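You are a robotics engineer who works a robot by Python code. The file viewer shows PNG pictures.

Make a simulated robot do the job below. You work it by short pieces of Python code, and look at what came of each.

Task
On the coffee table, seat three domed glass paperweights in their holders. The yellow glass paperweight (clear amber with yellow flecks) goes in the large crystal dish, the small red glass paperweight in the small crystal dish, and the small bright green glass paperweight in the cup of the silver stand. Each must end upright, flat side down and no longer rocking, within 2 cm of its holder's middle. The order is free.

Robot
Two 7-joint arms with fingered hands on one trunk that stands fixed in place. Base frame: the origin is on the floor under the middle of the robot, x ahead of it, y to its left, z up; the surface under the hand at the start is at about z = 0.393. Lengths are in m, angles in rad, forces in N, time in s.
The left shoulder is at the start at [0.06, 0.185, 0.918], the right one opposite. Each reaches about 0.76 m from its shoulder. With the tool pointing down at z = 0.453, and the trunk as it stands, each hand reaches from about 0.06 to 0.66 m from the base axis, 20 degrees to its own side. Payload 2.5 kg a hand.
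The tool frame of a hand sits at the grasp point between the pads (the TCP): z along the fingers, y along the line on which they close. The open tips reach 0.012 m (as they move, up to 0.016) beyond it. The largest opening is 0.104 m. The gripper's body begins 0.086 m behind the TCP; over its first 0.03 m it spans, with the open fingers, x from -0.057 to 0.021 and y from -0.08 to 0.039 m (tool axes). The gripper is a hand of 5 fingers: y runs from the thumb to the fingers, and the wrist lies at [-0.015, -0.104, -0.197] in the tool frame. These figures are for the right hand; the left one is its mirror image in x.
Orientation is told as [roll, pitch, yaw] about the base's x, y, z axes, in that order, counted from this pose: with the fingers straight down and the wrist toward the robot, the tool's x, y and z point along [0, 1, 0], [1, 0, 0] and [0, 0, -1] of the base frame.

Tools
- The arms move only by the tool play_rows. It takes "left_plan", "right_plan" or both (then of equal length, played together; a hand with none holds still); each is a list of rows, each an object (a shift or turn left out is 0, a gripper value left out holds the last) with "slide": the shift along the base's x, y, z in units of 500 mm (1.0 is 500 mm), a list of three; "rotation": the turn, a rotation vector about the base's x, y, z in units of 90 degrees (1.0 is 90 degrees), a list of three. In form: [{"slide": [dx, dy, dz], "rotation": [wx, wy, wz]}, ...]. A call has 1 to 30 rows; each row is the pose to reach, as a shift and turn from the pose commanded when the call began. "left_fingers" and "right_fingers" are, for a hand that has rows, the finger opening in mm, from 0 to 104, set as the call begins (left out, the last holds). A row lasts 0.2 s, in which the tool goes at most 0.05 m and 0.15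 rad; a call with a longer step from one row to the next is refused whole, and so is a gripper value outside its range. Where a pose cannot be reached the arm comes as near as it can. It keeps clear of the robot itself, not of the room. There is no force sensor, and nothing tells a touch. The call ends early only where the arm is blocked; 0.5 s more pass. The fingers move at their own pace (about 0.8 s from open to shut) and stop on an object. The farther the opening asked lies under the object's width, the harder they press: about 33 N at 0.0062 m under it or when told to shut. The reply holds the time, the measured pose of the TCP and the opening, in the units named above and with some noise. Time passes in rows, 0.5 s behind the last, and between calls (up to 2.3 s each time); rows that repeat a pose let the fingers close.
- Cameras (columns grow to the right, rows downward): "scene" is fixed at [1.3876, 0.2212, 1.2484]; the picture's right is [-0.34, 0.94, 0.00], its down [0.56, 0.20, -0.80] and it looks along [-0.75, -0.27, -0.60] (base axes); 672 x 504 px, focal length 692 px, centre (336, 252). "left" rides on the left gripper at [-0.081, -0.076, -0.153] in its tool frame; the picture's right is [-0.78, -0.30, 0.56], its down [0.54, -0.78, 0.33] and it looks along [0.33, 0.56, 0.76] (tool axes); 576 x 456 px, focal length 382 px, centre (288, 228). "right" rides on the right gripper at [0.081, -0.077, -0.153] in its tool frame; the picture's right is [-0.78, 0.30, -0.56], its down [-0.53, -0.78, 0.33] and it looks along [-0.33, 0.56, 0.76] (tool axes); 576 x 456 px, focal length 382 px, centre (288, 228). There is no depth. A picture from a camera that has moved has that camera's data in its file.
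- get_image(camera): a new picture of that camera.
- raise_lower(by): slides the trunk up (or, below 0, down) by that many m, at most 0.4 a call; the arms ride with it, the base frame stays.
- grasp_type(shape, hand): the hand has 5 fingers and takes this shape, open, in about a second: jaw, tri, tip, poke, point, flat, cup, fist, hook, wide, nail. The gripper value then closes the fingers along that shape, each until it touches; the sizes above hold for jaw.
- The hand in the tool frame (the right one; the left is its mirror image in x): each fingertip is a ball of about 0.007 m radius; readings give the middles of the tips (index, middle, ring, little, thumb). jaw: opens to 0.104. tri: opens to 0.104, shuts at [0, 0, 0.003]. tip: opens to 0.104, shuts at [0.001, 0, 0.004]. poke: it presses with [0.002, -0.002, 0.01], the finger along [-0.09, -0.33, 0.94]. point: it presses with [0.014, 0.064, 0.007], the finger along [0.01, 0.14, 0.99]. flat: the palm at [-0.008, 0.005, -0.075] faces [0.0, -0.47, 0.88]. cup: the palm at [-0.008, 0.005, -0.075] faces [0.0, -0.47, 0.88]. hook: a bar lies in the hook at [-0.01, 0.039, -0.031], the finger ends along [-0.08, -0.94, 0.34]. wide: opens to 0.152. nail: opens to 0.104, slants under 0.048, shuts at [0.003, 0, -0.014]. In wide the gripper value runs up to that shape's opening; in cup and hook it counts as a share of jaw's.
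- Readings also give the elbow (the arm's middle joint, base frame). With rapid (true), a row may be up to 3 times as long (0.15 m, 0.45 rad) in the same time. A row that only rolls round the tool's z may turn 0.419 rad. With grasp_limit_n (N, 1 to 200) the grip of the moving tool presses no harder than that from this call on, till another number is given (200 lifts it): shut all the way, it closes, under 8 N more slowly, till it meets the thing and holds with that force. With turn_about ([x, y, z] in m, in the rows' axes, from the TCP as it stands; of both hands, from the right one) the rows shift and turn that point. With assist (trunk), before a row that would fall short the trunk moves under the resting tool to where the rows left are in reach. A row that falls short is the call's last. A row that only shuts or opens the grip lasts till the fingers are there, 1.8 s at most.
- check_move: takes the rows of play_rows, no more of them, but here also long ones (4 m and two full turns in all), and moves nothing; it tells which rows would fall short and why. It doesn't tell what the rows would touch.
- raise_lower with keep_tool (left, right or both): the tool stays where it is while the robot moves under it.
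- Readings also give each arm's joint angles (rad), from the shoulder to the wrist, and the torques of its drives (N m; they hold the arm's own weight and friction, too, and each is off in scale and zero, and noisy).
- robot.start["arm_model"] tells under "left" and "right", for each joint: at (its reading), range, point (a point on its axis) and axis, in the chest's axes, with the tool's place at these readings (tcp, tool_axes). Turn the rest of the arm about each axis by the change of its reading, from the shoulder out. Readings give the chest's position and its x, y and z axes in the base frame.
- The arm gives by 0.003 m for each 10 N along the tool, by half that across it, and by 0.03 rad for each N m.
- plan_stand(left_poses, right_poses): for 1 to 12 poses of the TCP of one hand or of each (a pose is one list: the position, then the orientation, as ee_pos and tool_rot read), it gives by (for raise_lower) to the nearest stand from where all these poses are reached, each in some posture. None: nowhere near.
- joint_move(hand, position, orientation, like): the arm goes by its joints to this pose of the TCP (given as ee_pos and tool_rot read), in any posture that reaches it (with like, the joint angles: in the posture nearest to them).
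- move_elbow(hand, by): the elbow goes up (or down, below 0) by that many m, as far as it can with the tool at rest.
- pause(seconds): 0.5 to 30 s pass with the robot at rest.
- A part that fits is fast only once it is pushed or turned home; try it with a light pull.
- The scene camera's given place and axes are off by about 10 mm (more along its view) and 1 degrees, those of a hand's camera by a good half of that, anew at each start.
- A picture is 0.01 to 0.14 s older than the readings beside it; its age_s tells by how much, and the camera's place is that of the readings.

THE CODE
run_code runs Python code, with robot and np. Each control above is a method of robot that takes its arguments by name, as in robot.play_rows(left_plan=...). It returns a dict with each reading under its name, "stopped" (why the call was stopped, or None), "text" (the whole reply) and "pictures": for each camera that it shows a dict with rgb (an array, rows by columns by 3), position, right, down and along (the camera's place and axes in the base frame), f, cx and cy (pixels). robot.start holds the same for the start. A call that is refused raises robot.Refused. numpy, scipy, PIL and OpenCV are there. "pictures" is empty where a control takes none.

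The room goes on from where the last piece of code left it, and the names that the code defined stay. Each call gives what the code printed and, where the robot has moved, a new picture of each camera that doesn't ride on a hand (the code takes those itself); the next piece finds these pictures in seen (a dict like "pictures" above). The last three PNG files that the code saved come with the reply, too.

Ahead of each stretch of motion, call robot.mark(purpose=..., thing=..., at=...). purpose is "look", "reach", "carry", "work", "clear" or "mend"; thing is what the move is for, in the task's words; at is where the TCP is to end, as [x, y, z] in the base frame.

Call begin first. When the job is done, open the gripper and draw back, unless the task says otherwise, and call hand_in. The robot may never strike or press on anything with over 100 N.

Request:
begin()

```text
The code runs in /workdir/runs/start0.
clock: 0.0
left_ee_pos: [0.3813, 0.0372, 0.6776]
left_tool_rot: [0.0, 0.0, 0.0]
left_width: 0.1035
left_shape: jaw
left_fingertips: [[-0.0064, 0.0579, 0.0028], [0.0104, 0.0593, 0.0039], [0.0287, 0.0597, 0.0001], [0.0429, 0.0571, -0.0188], [-0.0002, -0.0591, 0.002]]
left_joint angles: [0.302, -0.084, -0.567, 2.274, -0.278, -2.007, 0.4]
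left_joint torques: [6.15, -2.41, 0.46, 2.89, -0.19, 0.75, 0.07]
left_elbow: [0.1584, 0.1479, 0.6683]
right_ee_pos: [0.3424, -0.3262, 0.6391]
right_tool_rot: [-0.002, 0.0, 0.0]
right_width: 0.1032
right_shape: jaw
right_fingertips: [[0.0055, 0.0571, 0.0036], [-0.0111, 0.0587, 0.0045], [-0.0285, 0.0596, -0.0001], [-0.0427, 0.0571, -0.0187], [0.0008, -0.0584, 0.0014]]
right_joint angles: [-0.562, 0.927, 0.529, 2.311, 0.869, -1.216, 0.342]
right_joint torques: [2.08, 4.42, 4.35, 2.0, -0.29, 0.94, -0.01]
right_elbow: [-0.0064, -0.4049, 0.7786]
trunk travel left (down, up): [-0.313, 0.627]
chest position: [0.0002, 0.0002, 0.9189]
chest axes: [[1.0, -0.0004, 0.0], [0.0004, 1.0, 0.0], [0.0, 0.0, 1.0]]
at 0 s; pictures: scene
```

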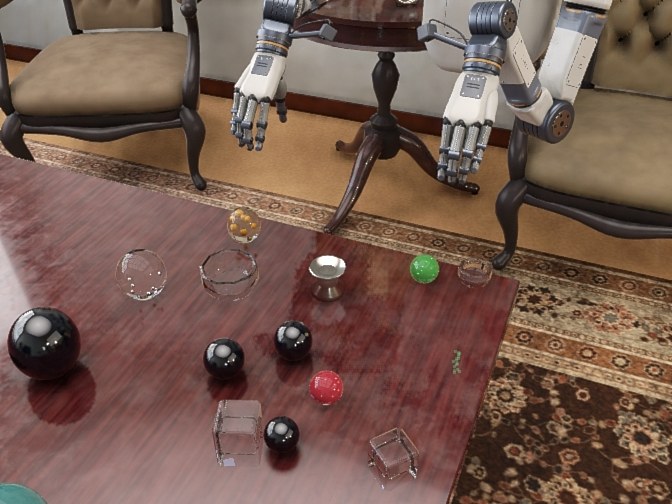

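```python
from PIL import Image
import json
print(robot.start.keys())
print(robot.start['text'][:200])
print(robot.start['arm_model'])
P={}
for c in ['scene','left','right']:
    r=robot.get_image(camera=c)
    p=r['pictures'][c]; P[c]=p
    print(c,{k:v for k,v in p.items() if k!='rgb'})
im=Image.fromarray(P['scene']['rgb'])
im.crop((90,180,530,500)).resize((1320,960),Image.LANCZOS).save('s.png')
Image.fromarray(P['left']['rgb']).resize((1152,912),Image.LANCZOS).save('l.png')
Image.fromarray(P['right']['rgb']).resize((1152,912),Image.LANCZOS).save('r.png')
```

```text
dict_keys(['stopped', 'text', 'clock', 'left_ee_pos', 'left_tool_rot', 'left_width', 'left_shape', 'left_fingertips', 'left_joint angles', 'left_joint torques', 'left_elbow', 'right_ee_pos', 'right_tool_rot', 'right_width', 'right_shape', 'right_fingertips', 'right_joint angles', 'right_joint torques', 'right_elbow', 'trunk travel left (down, up)', 'chest position', 'chest axes', 'pictures', 'arm_model'])
clock: 0.0
left_ee_pos: [0.3813, 0.0372, 0.6776]
left_tool_rot: [0.0, 0.0, 0.0]
left_width: 0.1035
left_shape: jaw
left_fingertips: [[-0.0064, 0.0579, 0.0028], [0.0104, 0.0593, 0.0039], [0.0287, 0.059
{'left': {'at': [0.30124, -0.08447, -0.56758, 2.27504, -0.27768, -2.00765, 0.40038], 'range': [[-1.15192, 2.96706], [-0.40143, 2.56563], [-2.56563, 2.56563], [0.03491, 2.51327], [-2.86234, 2.86234], [-2.00713, 2.00713], [-3.00197, 3.00197]], 'point': [[0.06, 0.1262, 0.0], [0.06, 0.185, 0.0], [0.0839, 0.1782, -0.0771], [0.1557, 0.1515, -0.2511], [0.2047, 0.1139, -0.1919], [0.2776, 0.0514, -0.0434], [0.3106, 0.0514, -0.0874]], 'axis': [[0.0, -1.0, 0.0], [0.955, 0.0, 0.2967], [-0.2957, 0.0843, 0.9516], [-0.5344, -0.8402, -0.0916], [-0.412, 0.3536, -0.8398], [-0.3117, -0.9207, -0.2348], [-0.6015, -0.0001, 0.7989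]], 'slides': [False, False, False, False, False, False, False], 'tcp': [0.3819, 0.0364, -0.2407], 'tool_axes': [[0.0004, 1.0, 0.0004], [1.0, -0.0004, -0.0004], [-0.0004, 0.0004, -1.0]]}, 'right': {'at': [-0.56269, 0.92747, 0.52918, 2.31064, 0.86952, -1.21649, 0.34261], 'range': [[-1.15192, 2.96706], [-0.40143, 2.56563], [-2.56563, 2.56563], [0.03491, 2.51327], [-2.86234, 2.86234], [-2.00713, 2.00713], [-3.00197, 3.00197]], 'point': [[0.06, -0.1262, 0.0], [0.06, -0.185, 0.0], [0.0341, -0.2498, -0.0411], [-0.0075, -0.4071, -0.1394], [0.0766, -0.3967, -0.1273], [0.2382, -0.3409, -0.0824], [0.2713, -0.3409, -0.1263]], 'axis': [[0.0, -1.0, 0.0], [-0.8458, 0.0, 0.5335], [-0.32, -0.8001, -0.5074], [-0.0585, -0.5178, 0.8535], [0.9141, 0.3158, 0.2542], [0.2688, -0.9415, 0.2031], [0.6018, -0.0005, -0.7986]], 'slides': [False, False, False, False, False, False, False], 'tcp': [0.3426, -0.326, -0.2796], 'tool_axes': [[-0.0005, 1.0, -0.0009], [1.0, 0.0005, 0.0], [0.0, -0.0009, -1.0]]}}
scene {'position': array([1.3876, 0.2212, 1.2484]), 'right': array([-0.3426,  0.9395,  0.    ]), 'down': array([ 0.5612,  0.2047, -0.802 ]), 'along': array([-0.7534, -0.2748, -0.5974]), 'f': 692.4, 'cx': 336.0, 'cy': 252.0, 'age_s': 0.071}
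left {'position': array([ 0.3052, -0.0449,  0.8295]), 'right': array([-0.2961, -0.7755, -0.5576]), 'down': array([-0.7767,  0.5353, -0.332 ]), 'along': array([ 0.5559,  0.3349, -0.7608]), 'f': 381.8, 'cx': 288.0, 'cy': 228.0, 'age_s': 0.065}
right {'position': array([ 0.2663, -0.2443,  0.7917]), 'right': array([ 0.2963, -0.7758,  0.5571]), 'down': array([-0.7767, -0.5352, -0.3323]), 'along': array([ 0.5559, -0.3342, -0.7611]), 'f': 381.8, 'cx': 288.0, 'cy': 228.0, 'age_s': 0.071}
at 0 s; pictures: s.png, l.png, r.png
```

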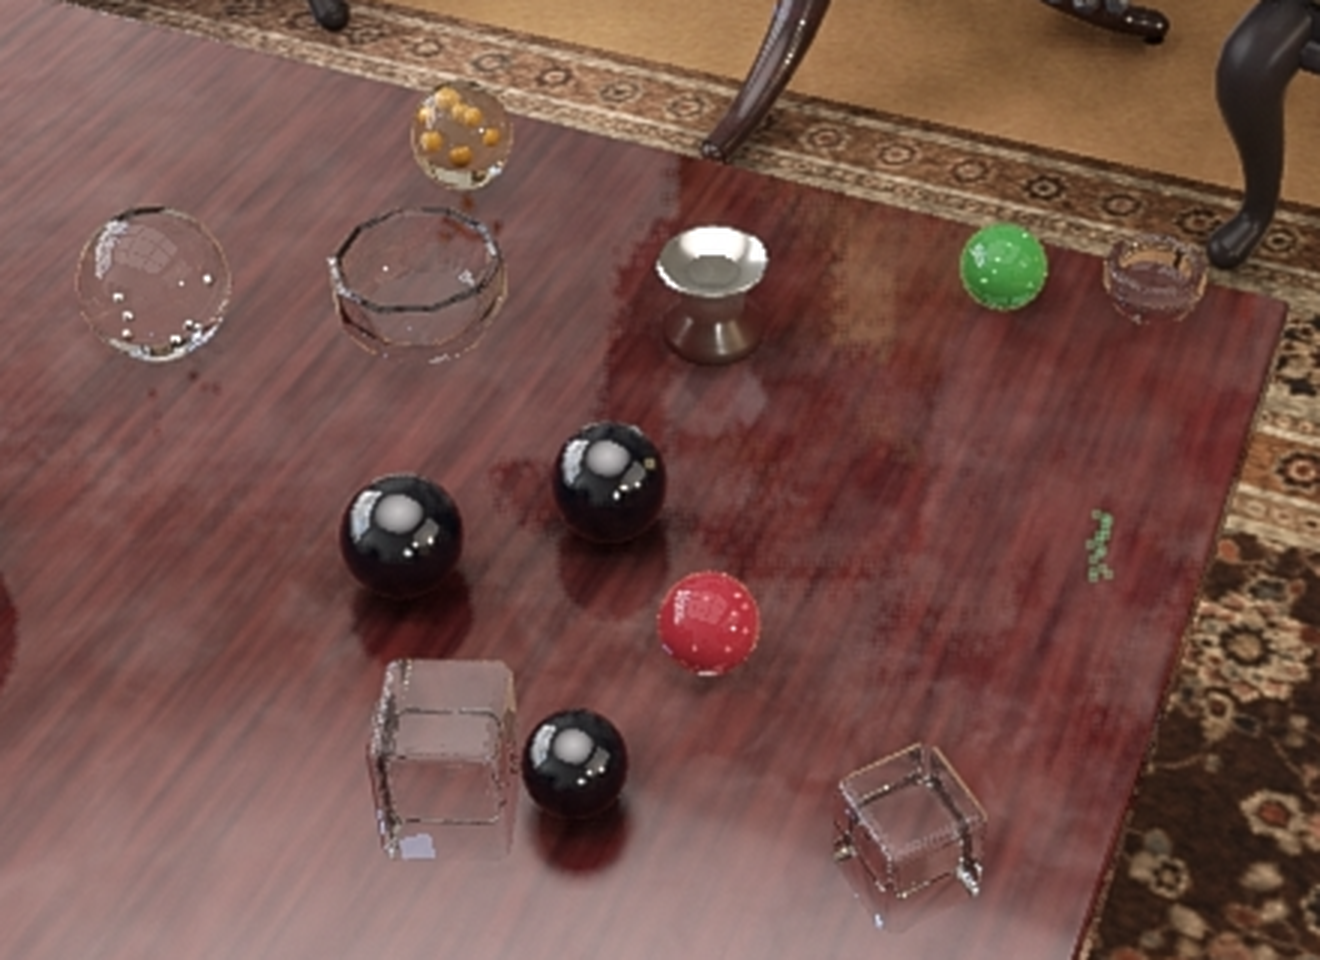

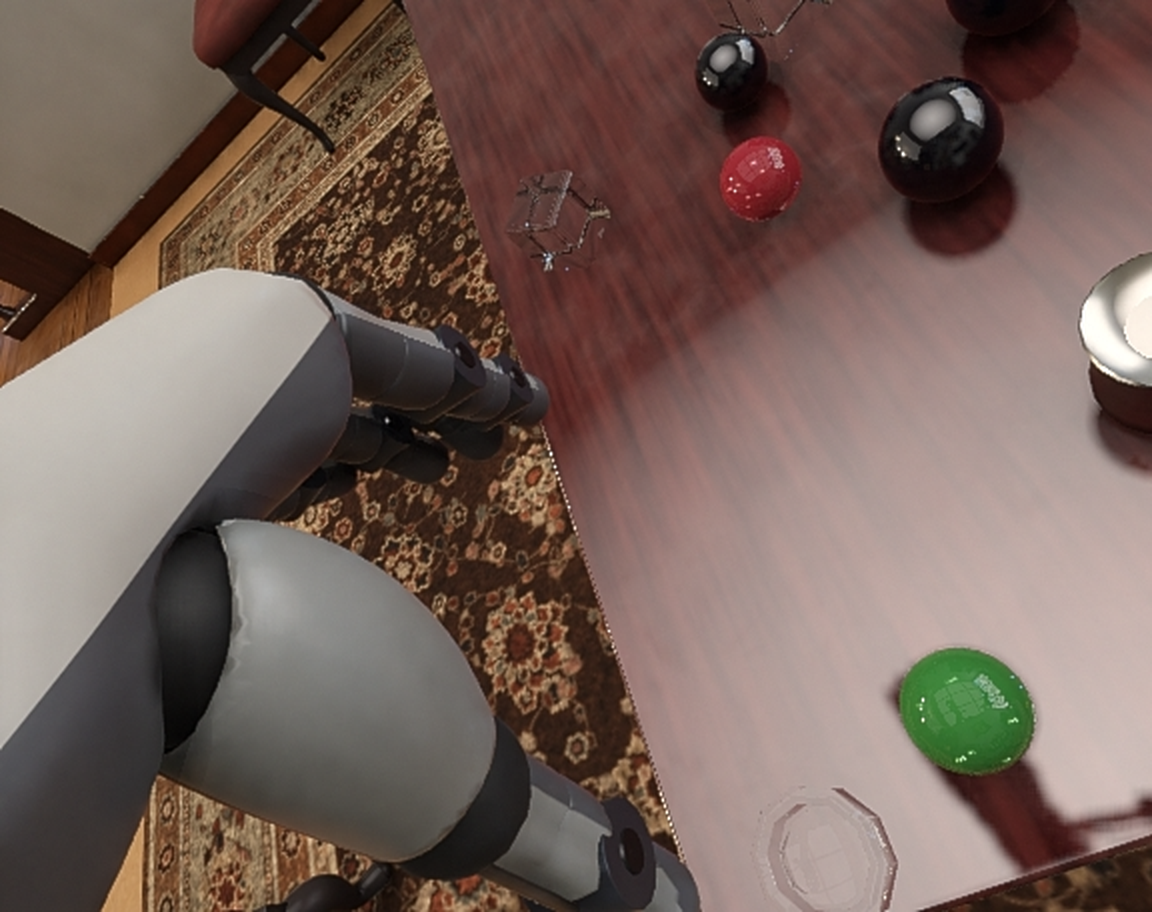

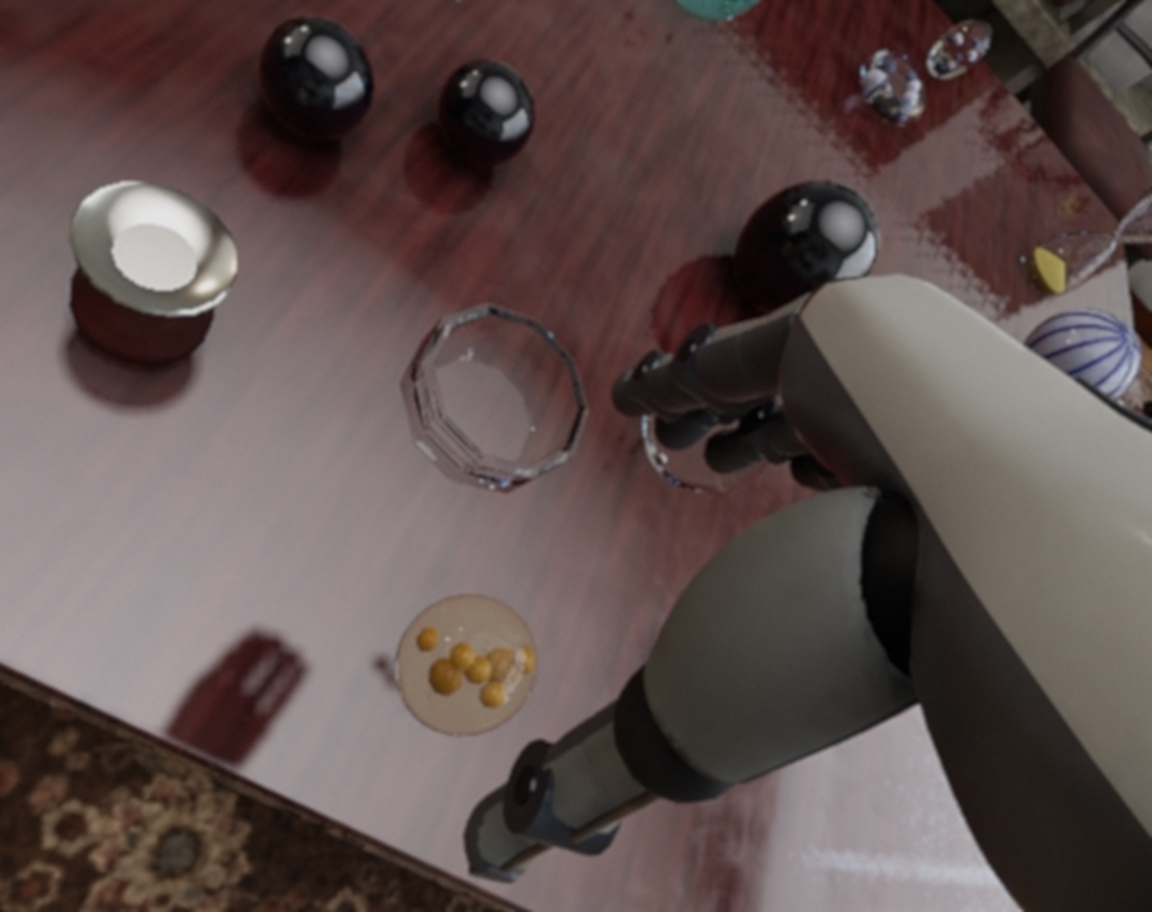

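```python
import cv2
from PIL import ImageDraw
P0=dict(P)
def ray(p,u,v):
    d=p['along']+p['right']*(u-p['cx'])/p['f']+p['down']*(v-p['cy'])/p['f']
    return d/np.linalg.norm(d)
def onz(p,u,v,z):
    d=ray(p,u,v); return p['position']+d*(z-p['position'][2])/d[2]
def proj(p,X):
    X=np.asarray(X,float)-p['position']
    z=X@p['along']
    return np.stack([p['cx']+p['f']*(X@p['right'])/z,p['cy']+p['f']*(X@p['down'])/z],-1)
def tri(obs):
    A=np.zeros((3,3));b=np.zeros(3)
    for p,u,v in obs:
        d=ray(p,u,v);M=np.eye(3)-np.outer(d,d);A+=M;b+=M@p['position']
    X=np.linalg.solve(A,b)
    return X,[proj(p,X)-[u,v] for p,u,v in obs]
def crop(p,cx,cy,h,size=480,pts=None,grid=True):
    im=Image.fromarray(p['rgb']).crop((cx-h,cy-h,cx+h,cy+h)).resize((size,size),Image.BICUBIC)
    s=size/(2*h)
    d=ImageDraw.Draw(im)
    if grid:
      for g in range((cx-h)//10*10+10,cx+h,10):
        x=(g+0.5-(cx-h))*s; d.line([(x,0),(x,8)],fill='yellow'); d.text((x+2,8),str(g),fill='yellow')
      for g in range((cy-h)//10*10+10,cy+h,10):
        y=(g+0.5-(cy-h))*s; d.line([(0,y),(8,y)],fill='yellow'); d.text((10,y-5),str(g),fill='yellow')
    if pts is not None:
        for u,v in pts:
            x=(u+0.5-(cx-h))*s;y=(v+0.5-(cy-h))*s
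            d.ellipse([x-1,y-1,x+1,y+1],fill='cyan')
    return im
def mont(ims,name,cols=3):
    w,h=ims[0].size
    rows=(len(ims)+cols-1)//cols
    M=Image.new('RGB',(w*cols,h*rows))
    for i,im in enumerate(ims): M.paste(im,((i%cols)*w,(i//cols)*h))
    M.save(name)
S=P['scene'];L=P['left'];R=P['right']
mont([crop(S,244,225,30),crop(S,425,269,30),crop(S,326,388,30),crop(S,230,274,40),crop(S,328,278,30),crop(S,475,272,30)],'a.png')
mont([crop(R,233,332,50),crop(L,483,355,50),crop(L,380,89,30),crop(R,247,198,60),crop(R,76,135,60),crop(L,413,425,50)],'b.png')
for n,o in dict(red=[(S,326,387.5),(L,380.5,89)],green=[(S,424.5,268.5),(L,483,355)],yellow=[(S,244,225),(R,233,332)],b1=[(S,293,340.5),(L,470,69),(R,158,39)],b2=[(S,224,358.5),(R,243,56)],b3=[(S,281.5,434),(L,365.5,35.5)]).items():
    print(n,tri(o))
```

```text
red (array([ 0.69556906, -0.05891245,  0.43132486]), [array([-6.61793619, -1.93152413]), array([-5.57930091,  6.72559274])])
green (array([0.35246086, 0.0091013 , 0.4306313 ]), [array([-7.4115456 , -0.05297485]), array([-12.19127752,   9.80013391])])
yellow (array([ 0.36898956, -0.3608068 ,  0.46176263]), [array([-6.02533778, -2.68111724]), array([-14.28552741,  -2.55646568])])
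b1 (array([ 0.62802993, -0.14974735,  0.44370626]), [array([-9.92358371, -2.67202043]), array([-6.87571572,  3.10654835]), array([-10.67997378,  -0.80103543])])
b2 (array([ 0.70502757, -0.23348763,  0.4444349 ]), [array([-7.57395974, -2.19297781]), array([-9.37032555, -2.90471728])])
b3 (array([ 0.80131966, -0.08736742,  0.43097812]), [array([-6.25024129, -2.29437484]), array([-4.32069952,  6.07758502])])
at 0 s; pictures: a.png, b.png
```

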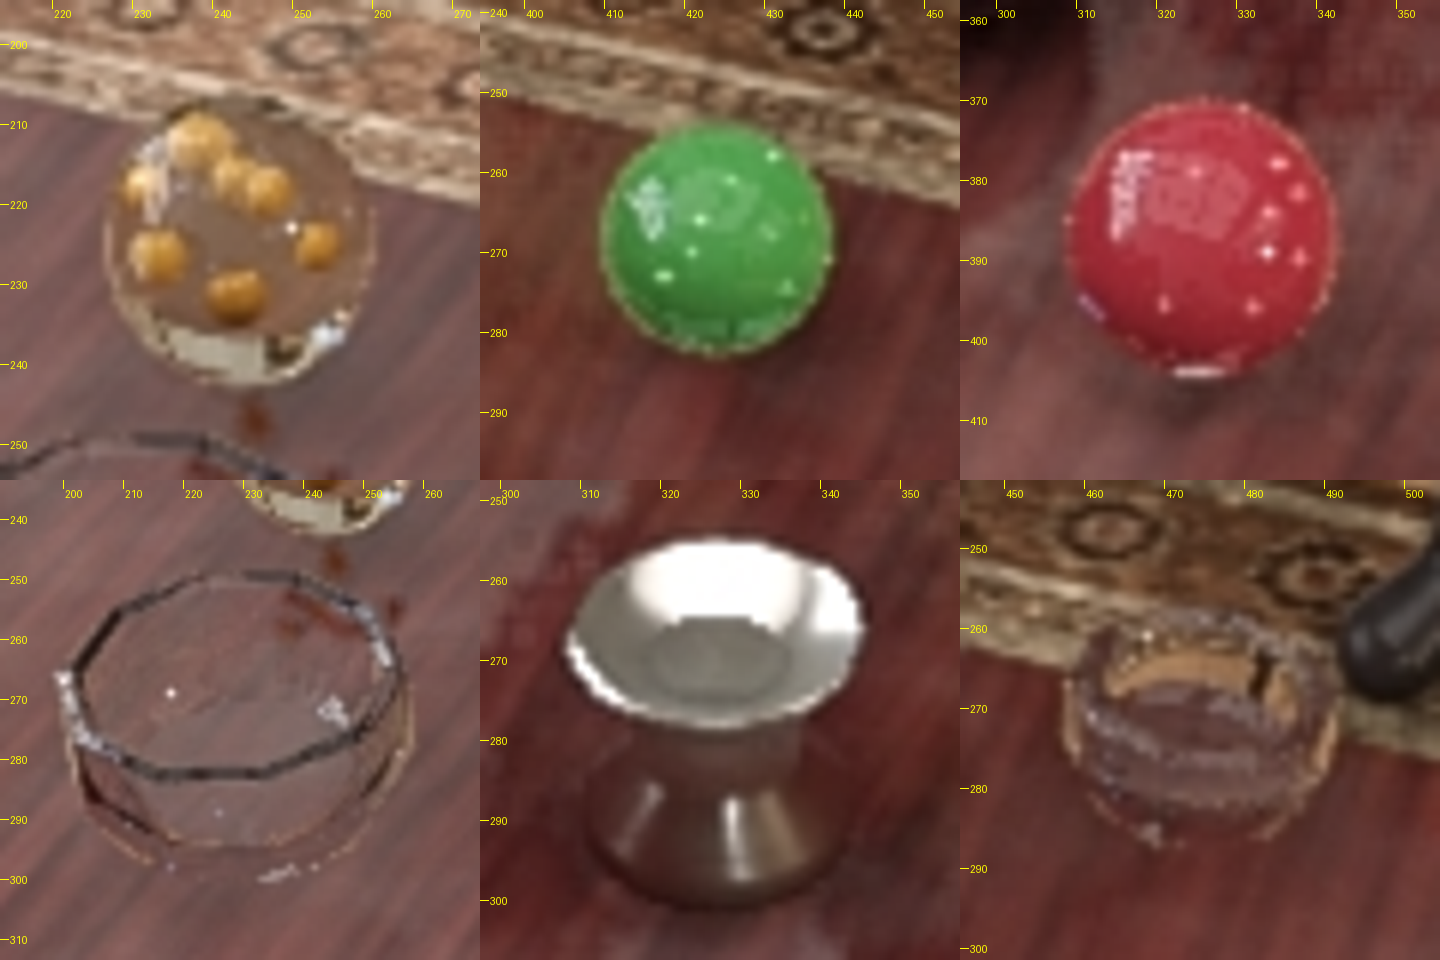

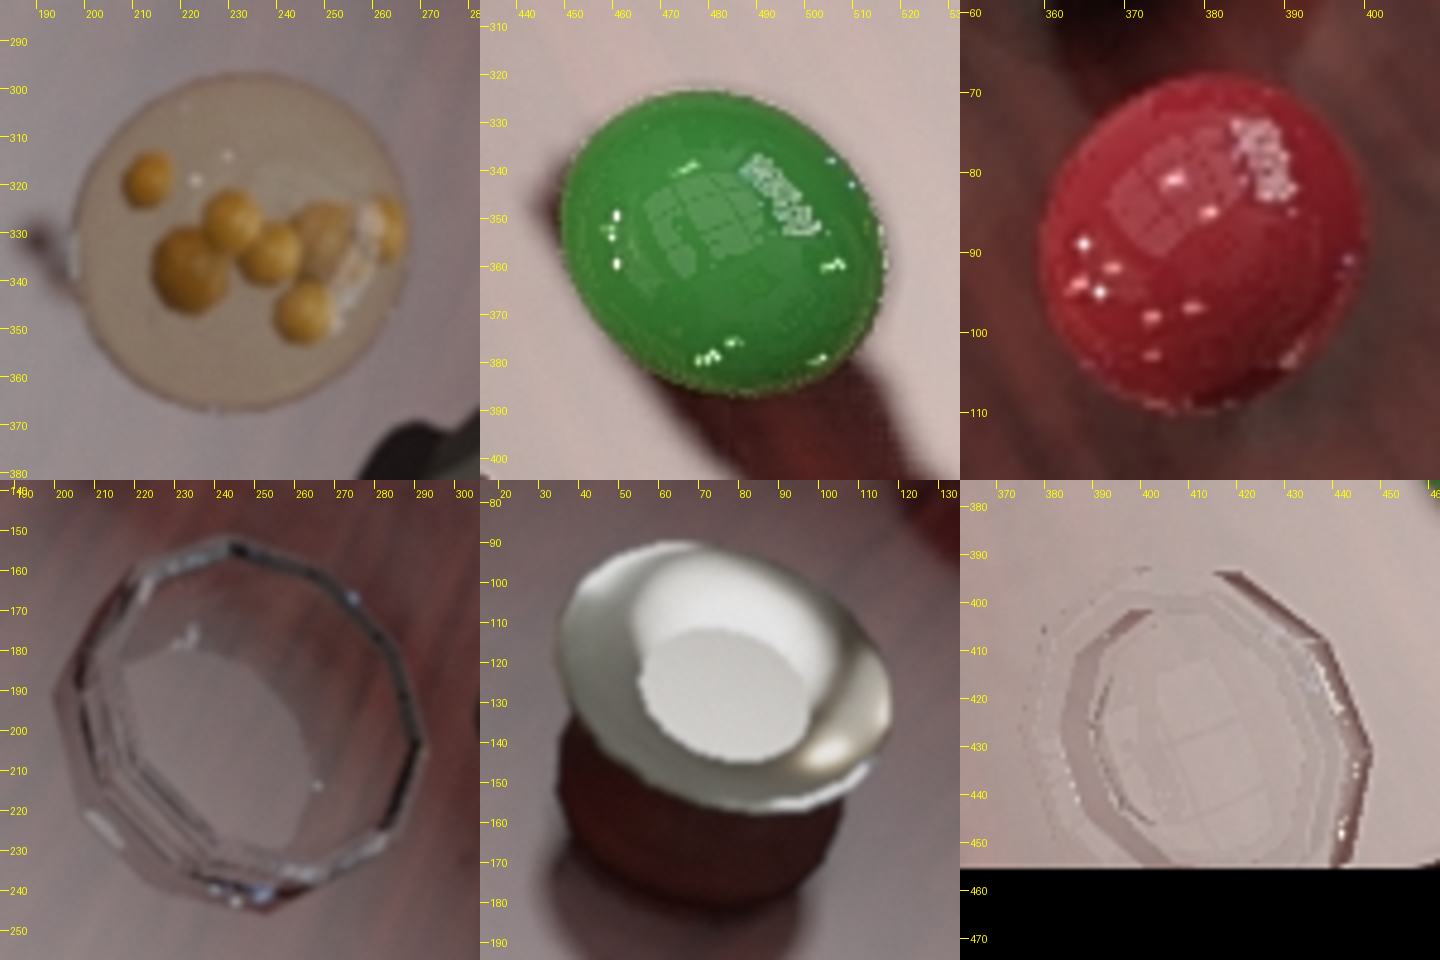

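```python
from scipy.spatial.transform import Rotation as Rot
from scipy.optimize import least_squares
from scipy.ndimage import map_coordinates, gaussian_filter
R0=np.array([[0,1,0],[1,0,0],[0,0,-1.]]).T
def toolR(rpy): return Rot.from_euler('xyz',rpy).as_matrix()@R0
def tips(r,h):
    return np.array(r[h+'_ee_pos'])+np.array(r[h+'_fingertips'])@toolR(r[h+'_tool_rot']).T
st=robot.start
tl=tips(st,'left');tr=tips(st,'right')
print(proj(S,tl),proj(S,tr),proj(L,tl),proj(R,tr))
mont([crop(S,460,160,40,pts=proj(S,tl)),crop(S,255,120,40,pts=proj(S,tr)),crop(L,240,210,50,pts=proj(L,tl)),crop(L,330,430,50,pts=proj(L,tl)),crop(R,340,210,50,pts=proj(R,tr)),crop(R,255,415,50,pts=proj(R,tr))],'a.png')
def cone_pts(p,d,a,n=72):
    e1=np.cross(d,p['down']);e1/=np.linalg.norm(e1);e2=np.cross(d,e1)
    t=np.linspace(0,2*np.pi,n,endpoint=False)
    D=d*np.cos(a)+np.sin(a)*(np.outer(np.cos(t),e1)+np.outer(np.sin(t),e2))
    return proj(p,p['position']+D)
def fitsphere(p,u,v,rpx,w=3,it=3,sig=0.6):
    img=gaussian_filter(p['rgb'].astype(float),(sig,sig,0))
    d=ray(p,u,v);a=np.arctan(rpx/p['f'])*(d@p['along'])**1.5
    for k in range(it):
        pts=cone_pts(p,d,a);c=pts.mean(0);E=[]
        for q in pts:
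            n=(q-c)/np.linalg.norm(q-c);s=np.arange(-w,w+.01,.2)
            xy=q+np.outer(s,n)
            if xy.min()<1 or xy[:,0].max()>img.shape[1]-2 or xy[:,1].max()>img.shape[0]-2: continue
            pr=np.stack([map_coordinates(img[...,ch],[xy[:,1],xy[:,0]],order=3,prefilter=False) for ch in range(3)],1)
            g=np.linalg.norm(np.gradient(pr,axis=0),axis=1);E.append(xy[np.argmax(g)])
        E=np.array(E);D=np.array([ray(p,*e) for e in E])
        f=lambda x:(np.arccos(np.clip(D@ray(p,x[0],x[1]),-1,1))-x[2])*p['f']
        uv=proj(p,p['position']+d)
        x=least_squares(f,[uv[0],uv[1],a],loss='cauchy',f_scale=0.4,x_scale=[1,1,1/p['f']]).x
        d=ray(p,x[0],x[1]);a=x[2];w=max(1.5,w*0.6)
    return x
sph={'red':[('S',326,387.5,17),('L',380,89,20.5)],'green':[('S',424,268.3,14.5),('L',482,354,33)],'yellow':[('S',243.5,225,17.5),('R',232.5,332,35)],
'b1':[('S',293,340.5,19.5),('L',470,69,31),('R',158,39,29)],'b2':[('S',224,358.5,20.5),('R',243,56,25)],'b3':[('S',281.5,434,18),('L',365.5,35.5,19)],'big':[('S',44.5,343.5,36),('R',403,124,35)]}
cams={'S':S,'L':L,'R':R};ims=[];SO={}
for n,o in sph.items():
    for c,u,v,r in o:
        x=fitsphere(cams[c],u,v,r);SO[n,c]=x;print(n,c,x.round(4))
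        ims.append(crop(cams[c],int(u),int(v),int(r*1.4),size=300,pts=cone_pts(cams[c],ray(cams[c],x[0],x[1]),x[2],36),grid=False))
mont(ims,'b.png',5)
```

```text
[[427.13784416 182.61131981]
 [437.14548756 185.49773054]
 [448.61250801 185.61950139]
 [459.08098429 176.04882495]
 [447.17387081 149.93520968]] [[242.21497369 156.40261983]
 [233.65397195 155.70640272]
 [224.64793896 152.10036016]
 [217.32986736 141.09634534]
 [266.35335603 127.8417535 ]] [[266.7247061  206.59630347]
 [245.61840336 221.33432307]
 [218.77846372 235.19201347]
 [178.7162525  241.44084684]
 [330.81944873 430.6767005 ]] [[308.47943632 209.38058885]
 [329.62017327 223.38970171]
 [356.43312802 235.26390601]
 [396.04270082 241.47320598]
 [244.33461262 428.2027609 ]]
red S [3.258887e+02 3.870906e+02 2.430000e-02]
red L [3.794921e+02 8.917400e+01 4.710000e-02]
green S [4.238584e+02 2.685671e+02 2.080000e-02]
green L [4.817452e+02 3.545811e+02 6.760000e-02]
yellow S [2.436130e+02 2.250791e+02 2.440000e-02]
yellow R [2.327072e+02 3.313744e+02 8.740000e-02]
b1 S [2.931391e+02 3.411569e+02 2.720000e-02]
b1 L [4.691996e+02 7.076500e+01 6.330000e-02]
b1 R [1.585797e+02 3.875070e+01 5.990000e-02]
b2 S [2.236360e+02 3.583638e+02 2.820000e-02]
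b2 R [2.428552e+02 5.631520e+01 5.610000e-02]
b3 S [2.810925e+02 4.338049e+02 2.440000e-02]
b3 L [3.65025e+02 3.56774e+01 4.00000e-02]
big S [4.455010e+01 3.424272e+02 4.570000e-02]
big R [4.015956e+02 1.260558e+02 7.900000e-02]
at 0 s; pictures: a.png, b.png
```

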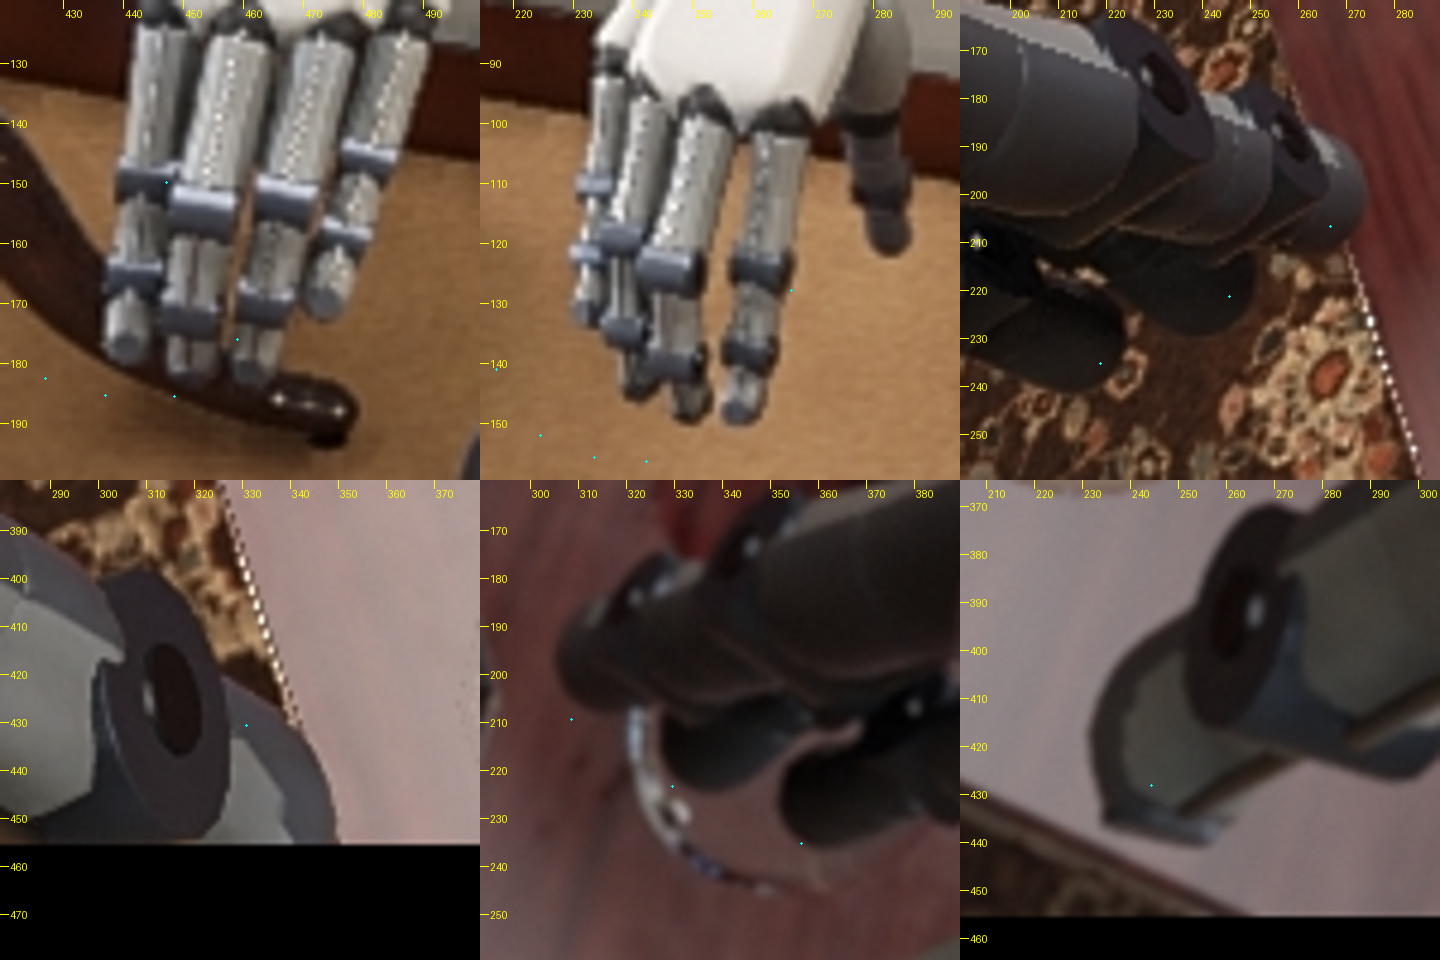

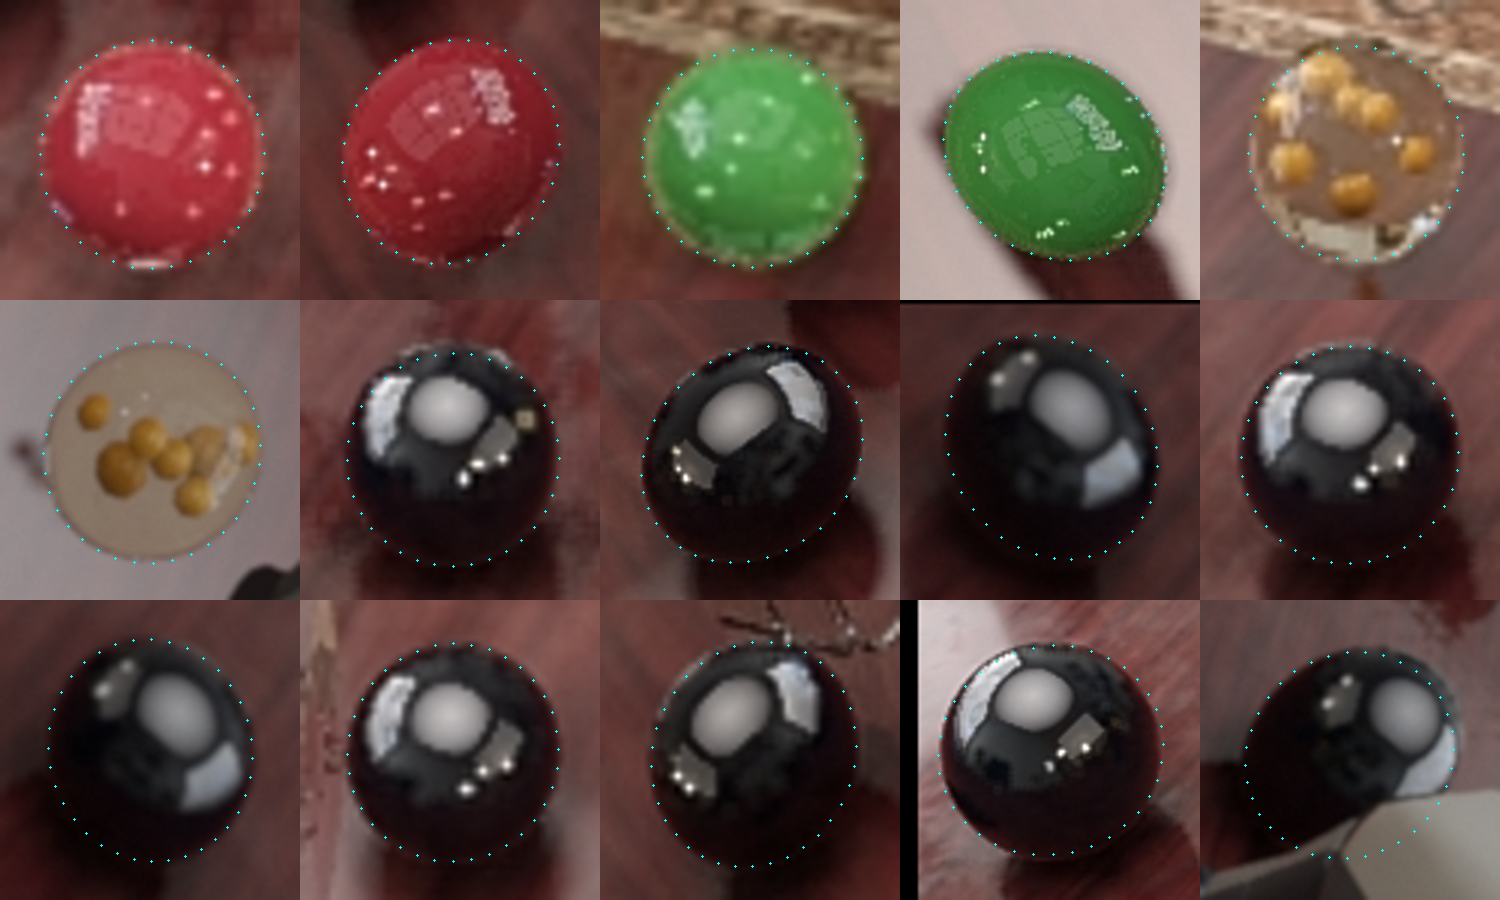

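```python
def corr(p,x):
    # x: 3 translation (camera axes), 3 rotation (camera axes)
    B=np.stack([p['right'],p['down'],p['along']],1)
    u,s,vt=np.linalg.svd(B);B=u@vt
    q=dict(p);q['position']=p['position']+B@x[:3]
    B2=B@Rot.from_rotvec(x[3:6]).as_matrix()
    q['right'],q['down'],q['along']=B2.T
    return q
tipobs=[('S','left',0,440.5,176),('S','left',1,451.5,179.5),('S','left',2,462,179.5),('S','left',3,473.5,168.5),
('S','right',0,258.5,146.5),('S','right',1,249.5,146),('S','right',2,241,143),('S','right',3,233,130.5),('S','right',4,282.5,118.5),
('L','left',0,262.5,201),('L','left',1,239,217.5),('L','left',2,211.5,229.5),('R','right',0,317,196),('R','right',1,338.5,212.5),('R','right',2,363.5,224.5)]
names=['red','green','yellow','b1','b2','b3']
init={'red':[.69,-.06,.42,.026],'green':[.35,0,.42,.027],'yellow':[.37,-.36,.43,.034],'b1':[.63,-.15,.43,.032],'b2':[.7,-.23,.43,.032],'b3':[.8,-.09,.42,.026]}
def res(x,pr=False):
    C={'S':corr(S,x[0:6]),'L':corr(L,x[6:12]),'R':corr(R,x[12:18])}
    off=x[18:21];r=[]
    r+=list(x[0:3]/[.007,.007,.012])+list(x[3:6]/.014)+list(x[6:9]/.004)+list(x[9:12]/.008)+list(x[12:15]/.004)+list(x[15:18]/.008)+list(off/[.001,.003,.003])
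    for i,n in enumerate(names):
        X=x[21+4*i:24+4*i];rad=x[24+4*i]
        for c in 'SLR':
            if (n,c) in SO:
                o=SO[n,c];e=proj(C[c],X)-o[:2];ea=(np.arcsin(rad/np.linalg.norm(X-C[c]['position']))-o[2])*C[c]['f']
                r+=list(e/.5)+[ea/.4]
                if pr: print(n,c,e.round(2),round(ea,2))
        if pr: print('  ',n,X.round(4),round(rad,4),'bottom',round(X[2]-rad,4))
    for c,h,i,u,v in tipobs:
        o=off*[1 if h=='right' else -1,1 if i<4 else -1,1]
        X=tips(st,h)[i]+toolR(st[h+'_tool_rot'])@o
        e=proj(C[c],X)-[u,v];r+=list(e/(1.2 if c=='S' else 2.5))
        if pr: print(c,h,i,e.round(1))
    return np.array(r)
x0=np.concatenate([np.zeros(21)]+[init[n] for n in names])
sol=least_squares(res,x0,x_scale=0.01);res(sol.x,True);print(sol.x[:21].round(4),sol.cost)
cov=np.linalg.inv(sol.jac.T@sol.jac);print(np.sqrt(np.diag(cov)).round(4))
```

```text
red S [0.13 0.05] -0.14
red L [ 0.07 -0.09] 0.13
   red [ 0.7112 -0.0624  0.4218] 0.0269 bottom 0.3948
green S [0.12 0.02] -0.19
green L [ 0.04 -0.04] 0.1
   green [3.631e-01 1.000e-04 4.199e-01] 0.0277 bottom 0.3923
yellow S [-0.21 -0.09] -0.04
yellow R [-0.11 -0.02] 0.02
   yellow [ 0.3733 -0.3839  0.4311] 0.0352 bottom 0.3959
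b1 S [-0.57 -0.31] 0.25
b1 L [-0.32  0.18] -0.57
b1 R [-0.1   0.11] 0.37
   b1 [ 0.6407 -0.152   0.4267] 0.0325 bottom 0.3942
b2 S [-0.05 -0.01] -0.03
b2 R [-0.04 -0.01] 0.02
   b2 [ 0.7181 -0.2415  0.4256] 0.0329 bottom 0.3927
b3 S [0.16 0.06] 0.02
b3 L [ 0.1  -0.12] -0.03
   b3 [ 0.819  -0.0901  0.4216] 0.0259 bottom 0.3957
S left 0 [ 0.9 -0.5]
S left 1 [-0.1 -1. ]
S left 2 [ 0.8 -0.7]
S left 3 [-0.1  0.8]
S right 0 [-0.3  0.9]
S right 1 [0.2 0.6]
S right 2 [-0.2 -0.1]
S right 3 [0.7 1.4]
S right 4 [0.2 0.3]
L left 0 [-0.2  0.1]
L left 1 [ 1.3 -0.9]
L left 2 [0.8 1.6]
R right 0 [0.9 1.2]
R right 1 [ 0.2 -0.9]
R right 2 [ 1.9 -0.7]
[ 0.0003 -0.0024 -0.01   -0.0125 -0.0203 -0.0134  0.0023  0.0004  0.0086
 -0.0003 -0.0101 -0.0055 -0.0009  0.0036 -0.0034 -0.0076 -0.0126 -0.0075
  0.0004  0.0007 -0.0032] 16.674307441484917
[0.0049 0.0057 0.0065 0.0048 0.004  0.0035 0.0021 0.0019 0.003  0.0052
 0.0059 0.0043 0.0021 0.002  0.003  0.0062 0.0056 0.0046 0.0009 0.0015
 0.0022 0.0028 0.0015 0.0033 0.0005 0.0024 0.0014 0.0039 0.0004 0.0021
 0.0018 0.0036 0.0005 0.0025 0.0015 0.0032 0.0004 0.0027 0.0018 0.0034
 0.0005 0.0032 0.0018 0.0036 0.0005]
at 0 s; pictures: none, as the robot has not moved
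```

```python
CX={'scene':sol.x[0:6],'left':sol.x[6:12],'right':sol.x[12:18]}
Sc,Lc,Rc=corr(S,CX['scene']),corr(L,CX['left']),corr(R,CX['right'])
def m2p(pts,cx,cy,h,ox,oy,size=480):
    s=size/(2*h);return [((x-ox)/s+cx-h-.5,(y-oy)/s+cy-h-.5) for x,y in pts]
def fitcirc(obs,x0):
    def f(x):
        r=[]
        for p,pts in obs:
            for u,v in pts:
                X=onz(p,u,v,x[2]);r.append((np.linalg.norm(X[:2]-x[:2])-x[3])*p['f']/np.linalg.norm(X-p['position']))
        return r
    s=least_squares(f,x0,x_scale=.01);return s.x,np.round(s.fun,1)
def circ(x,n=40):
    t=np.linspace(0,2*np.pi,n,endpoint=False);return np.stack([x[0]+x[3]*np.cos(t),x[1]+x[3]*np.sin(t),0*t+x[2]],1)
bigS=m2p([(120,612),(210,575),(295,578),(365,610),(392,670),(355,740),(265,772),(160,775),(90,745),(68,680)],230,274,40,0,480)
bigR=m2p([(232,548),(320,578),(390,650),(418,745),(388,835),(300,878),(195,855),(115,770),(98,670),(145,585)],247,198,60,0,480)
xb,e=fitcirc([(Sc,bigS),(Rc,bigR)],[.5,-.33,.43,.05]);print('big',xb.round(4),e)
stS=m2p([(566,648),(590,595),(640,558),(715,539),(790,550),(845,585),(864,628),(845,680),(790,718),(715,730),(640,718),(590,690)],328,278,30,480,480)
stR=m2p([(556,640),(575,585),(620,550),(680,541),(760,562),(840,615),(885,675),(891,715),(870,772),(820,806),(760,812),(680,793),(610,750),(570,700)],76,135,60,480,480)
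xs,e=fitcirc([(Sc,stS),(Rc,stR)],[.46,-.14,.45,.035]);print('stand',xs.round(4),e)
mont([crop(Sc,230,274,40,pts=proj(Sc,circ(xb))),crop(Sc,328,278,30,pts=proj(Sc,circ(xs))),crop(Lc,540,170,50,pts=proj(Lc,circ(xs))),crop(Rc,247,198,60,pts=proj(Rc,circ(xb))),crop(Rc,76,135,60,pts=proj(Rc,circ(xs)))],'a.png')
# averaged pictures for the small dish
def avg(c,n=6):
    ps=[robot.get_image(camera=c)['pictures'][c] for i in range(n)]
    q=dict(ps[-1]);q['rgb']=np.mean([p['rgb'] for p in ps],0).round().astype(np.uint8)
    for k in ['position','right','down','along']: q[k]=np.mean([p[k] for p in ps],0)
    return q
Sa=corr(avg('scene'),CX['scene']);La=corr(avg('left'),CX['left'])
def enh(p,cx,cy,h,lo=1,hi=99):
    q=dict(p);a=p['rgb'].astype(float);sub=a[max(cy-h,0):cy+h,max(cx-h,0):cx+h]
    l=np.percentile(sub,lo,axis=(0,1));u=np.percentile(sub,hi,axis=(0,1))
    q['rgb']=np.clip((a-l)/(u-l)*255,0,255).astype(np.uint8);return q
mont([crop(enh(Sa,475,272,22),475,272,25,size=750),crop(enh(La,413,425,40,3,99.7),413,425,50,size=750)],'b.png',2)
print(onz(Sc,474.5,274,.405),onz(Lc,412,428,.405))
for uv in [(519,281),(463,460),(0,157),(300,228)]: print(onz(Sc,*uv,.394))
```

```text
big [ 0.5185 -0.3381  0.444   0.0519] [ 0.   0.9 -0.1 -1.  -1.5  0.1 -1.   0.   0.7  0.1  0.4  0.8  1.  -0.1
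 -1.5 -1.5  1.3  2.3  0.4 -1.9]
stand [ 0.4645 -0.16    0.4534  0.0338] [ 0.8 -0.3  0.2  1.2  1.2  0.7  0.3  0.2  0.7  0.6  0.7  0.8 -0.6  0.3
  1.2  0.8 -1.2 -2.1 -0.6 -0.3  0.6  1.   0.1 -1.  -1.2 -1. ]
[0.32527066 0.09207221 0.405     ] [0.33060717 0.09450345 0.405     ]
[0.30129925 0.17554494 0.394     ]
[0.74539394 0.16867991 0.394     ]
[ 0.28543675 -1.11603526  0.394     ]
[ 0.29326989 -0.29263591  0.394     ]
at 0 s; pictures: a.png, b.png
```

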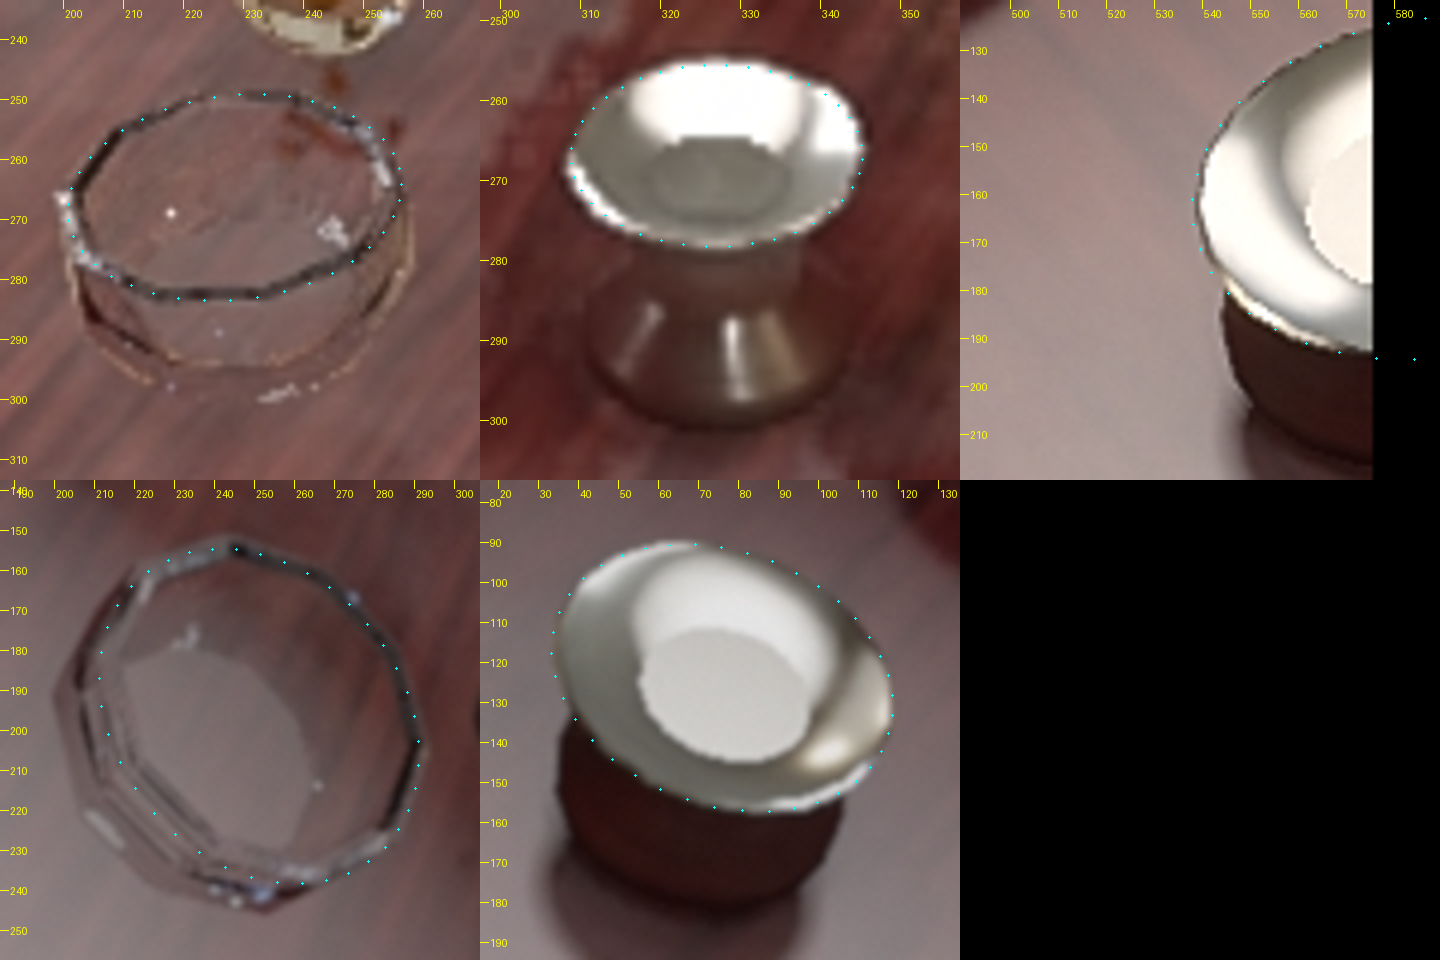

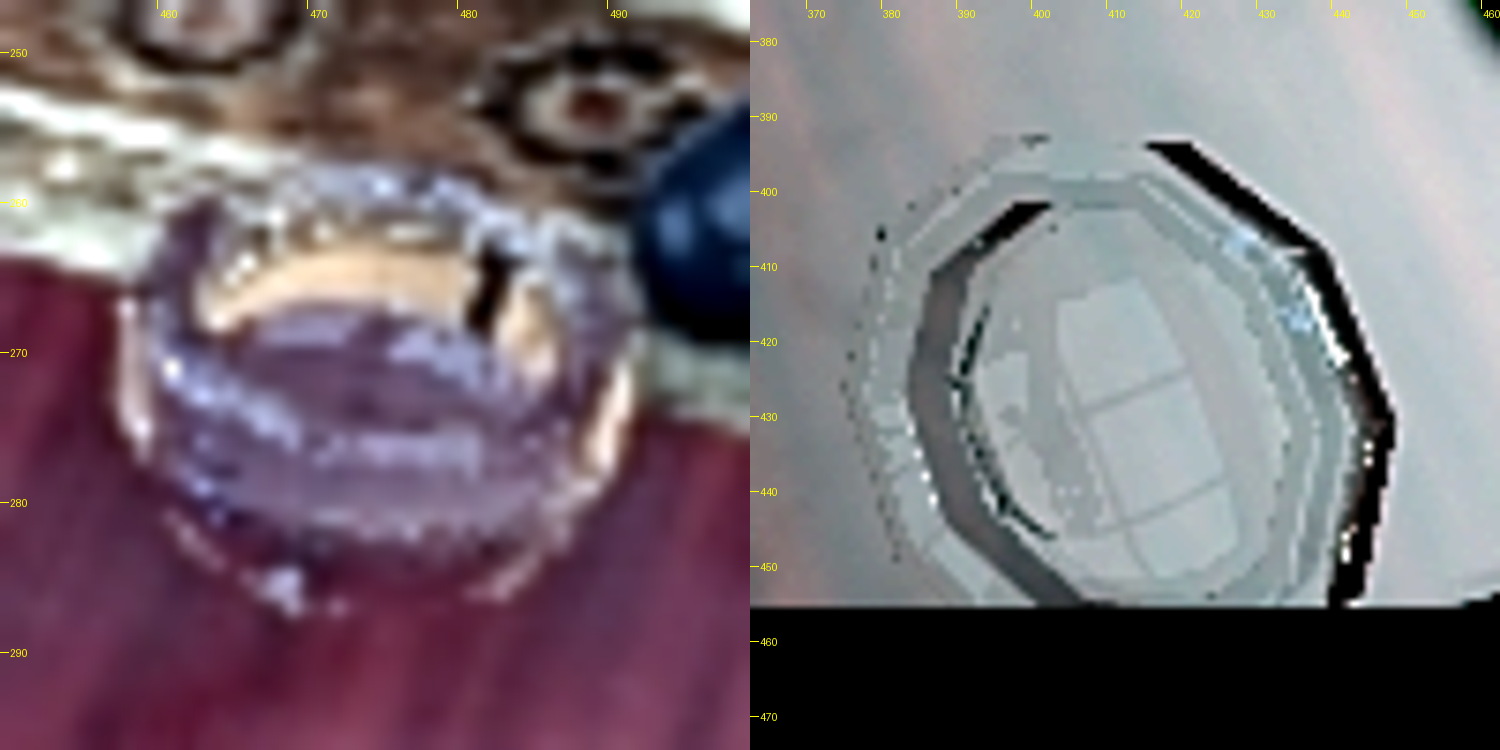

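```python
smS=m2p([(175,370),(230,410),(290,440),(380,450),(470,452),(600,330),(560,250),(450,195),(380,185),(300,200),(200,230),(165,300)],475,272,25,0,0,750)
smL=m2p([(950,275),(925,390),(960,515),(1060,600),(1320,520),(1330,420),(1265,285),(1150,195),(1030,200)],413,425,50,750,0,750)
xm,e=fitcirc([(Sa,smS),(La,smL)],[.33,.09,.42,.03]);print('small',xm.round(4),e)
fS=m2p([(645,660),(665,630),(715,617),(770,630),(792,660),(770,690),(715,702),(665,690)],328,278,30,480,480)
fR=m2p([(639,680),(660,640),(715,627),(775,650),(810,705),(790,748),(740,762),(670,735)],76,135,60,480,480)
xf,e=fitcirc([(Sc,fS),(Rc,fR)],[.46,-.16,.44,.02]);print('cup floor',xf.round(4),e)
d=np.radians
for h in ['left','right']:
  for pitch in [0,-8,-15,-22]:
    yaw=-20 if h=='left' else 10
    pose=[[.711,-.062,.423,0,d(pitch),d(yaw)],[.711,-.062,.51,0,d(pitch),d(yaw)]]
    try:
        r=robot.plan_stand(**{h+'_poses':pose});print(h,pitch,r['text'])
    except Exception as ex: print(h,pitch,ex)
```

```text
small [0.3287 0.0897 0.4224 0.0259] [ 1.1  0.8  1.1  0.3  1.2  1.8  2.4  1.9  1.3 -0.4  0.2 -0.1 -0.6 -0.7
 -0.7 -2.4 -0.7 -0.2 -0.9 -0.1 -0.4]
cup floor [ 0.4644 -0.1599  0.4458  0.0171] [-0.1 -0.3 -0.7 -0.4  0.1 -0.2 -0.7 -0.3  0.1  0.2  0.3  0.1  0.2  0.3
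  0.3 -0. ]
left 0 by: None
left -8 by: None
left -15 by: None
left -22 by: None
right 0 by: None
right -8 by: None
right -15 by: None
right -22 by: -0.3
at 0 s; pictures: scene
```

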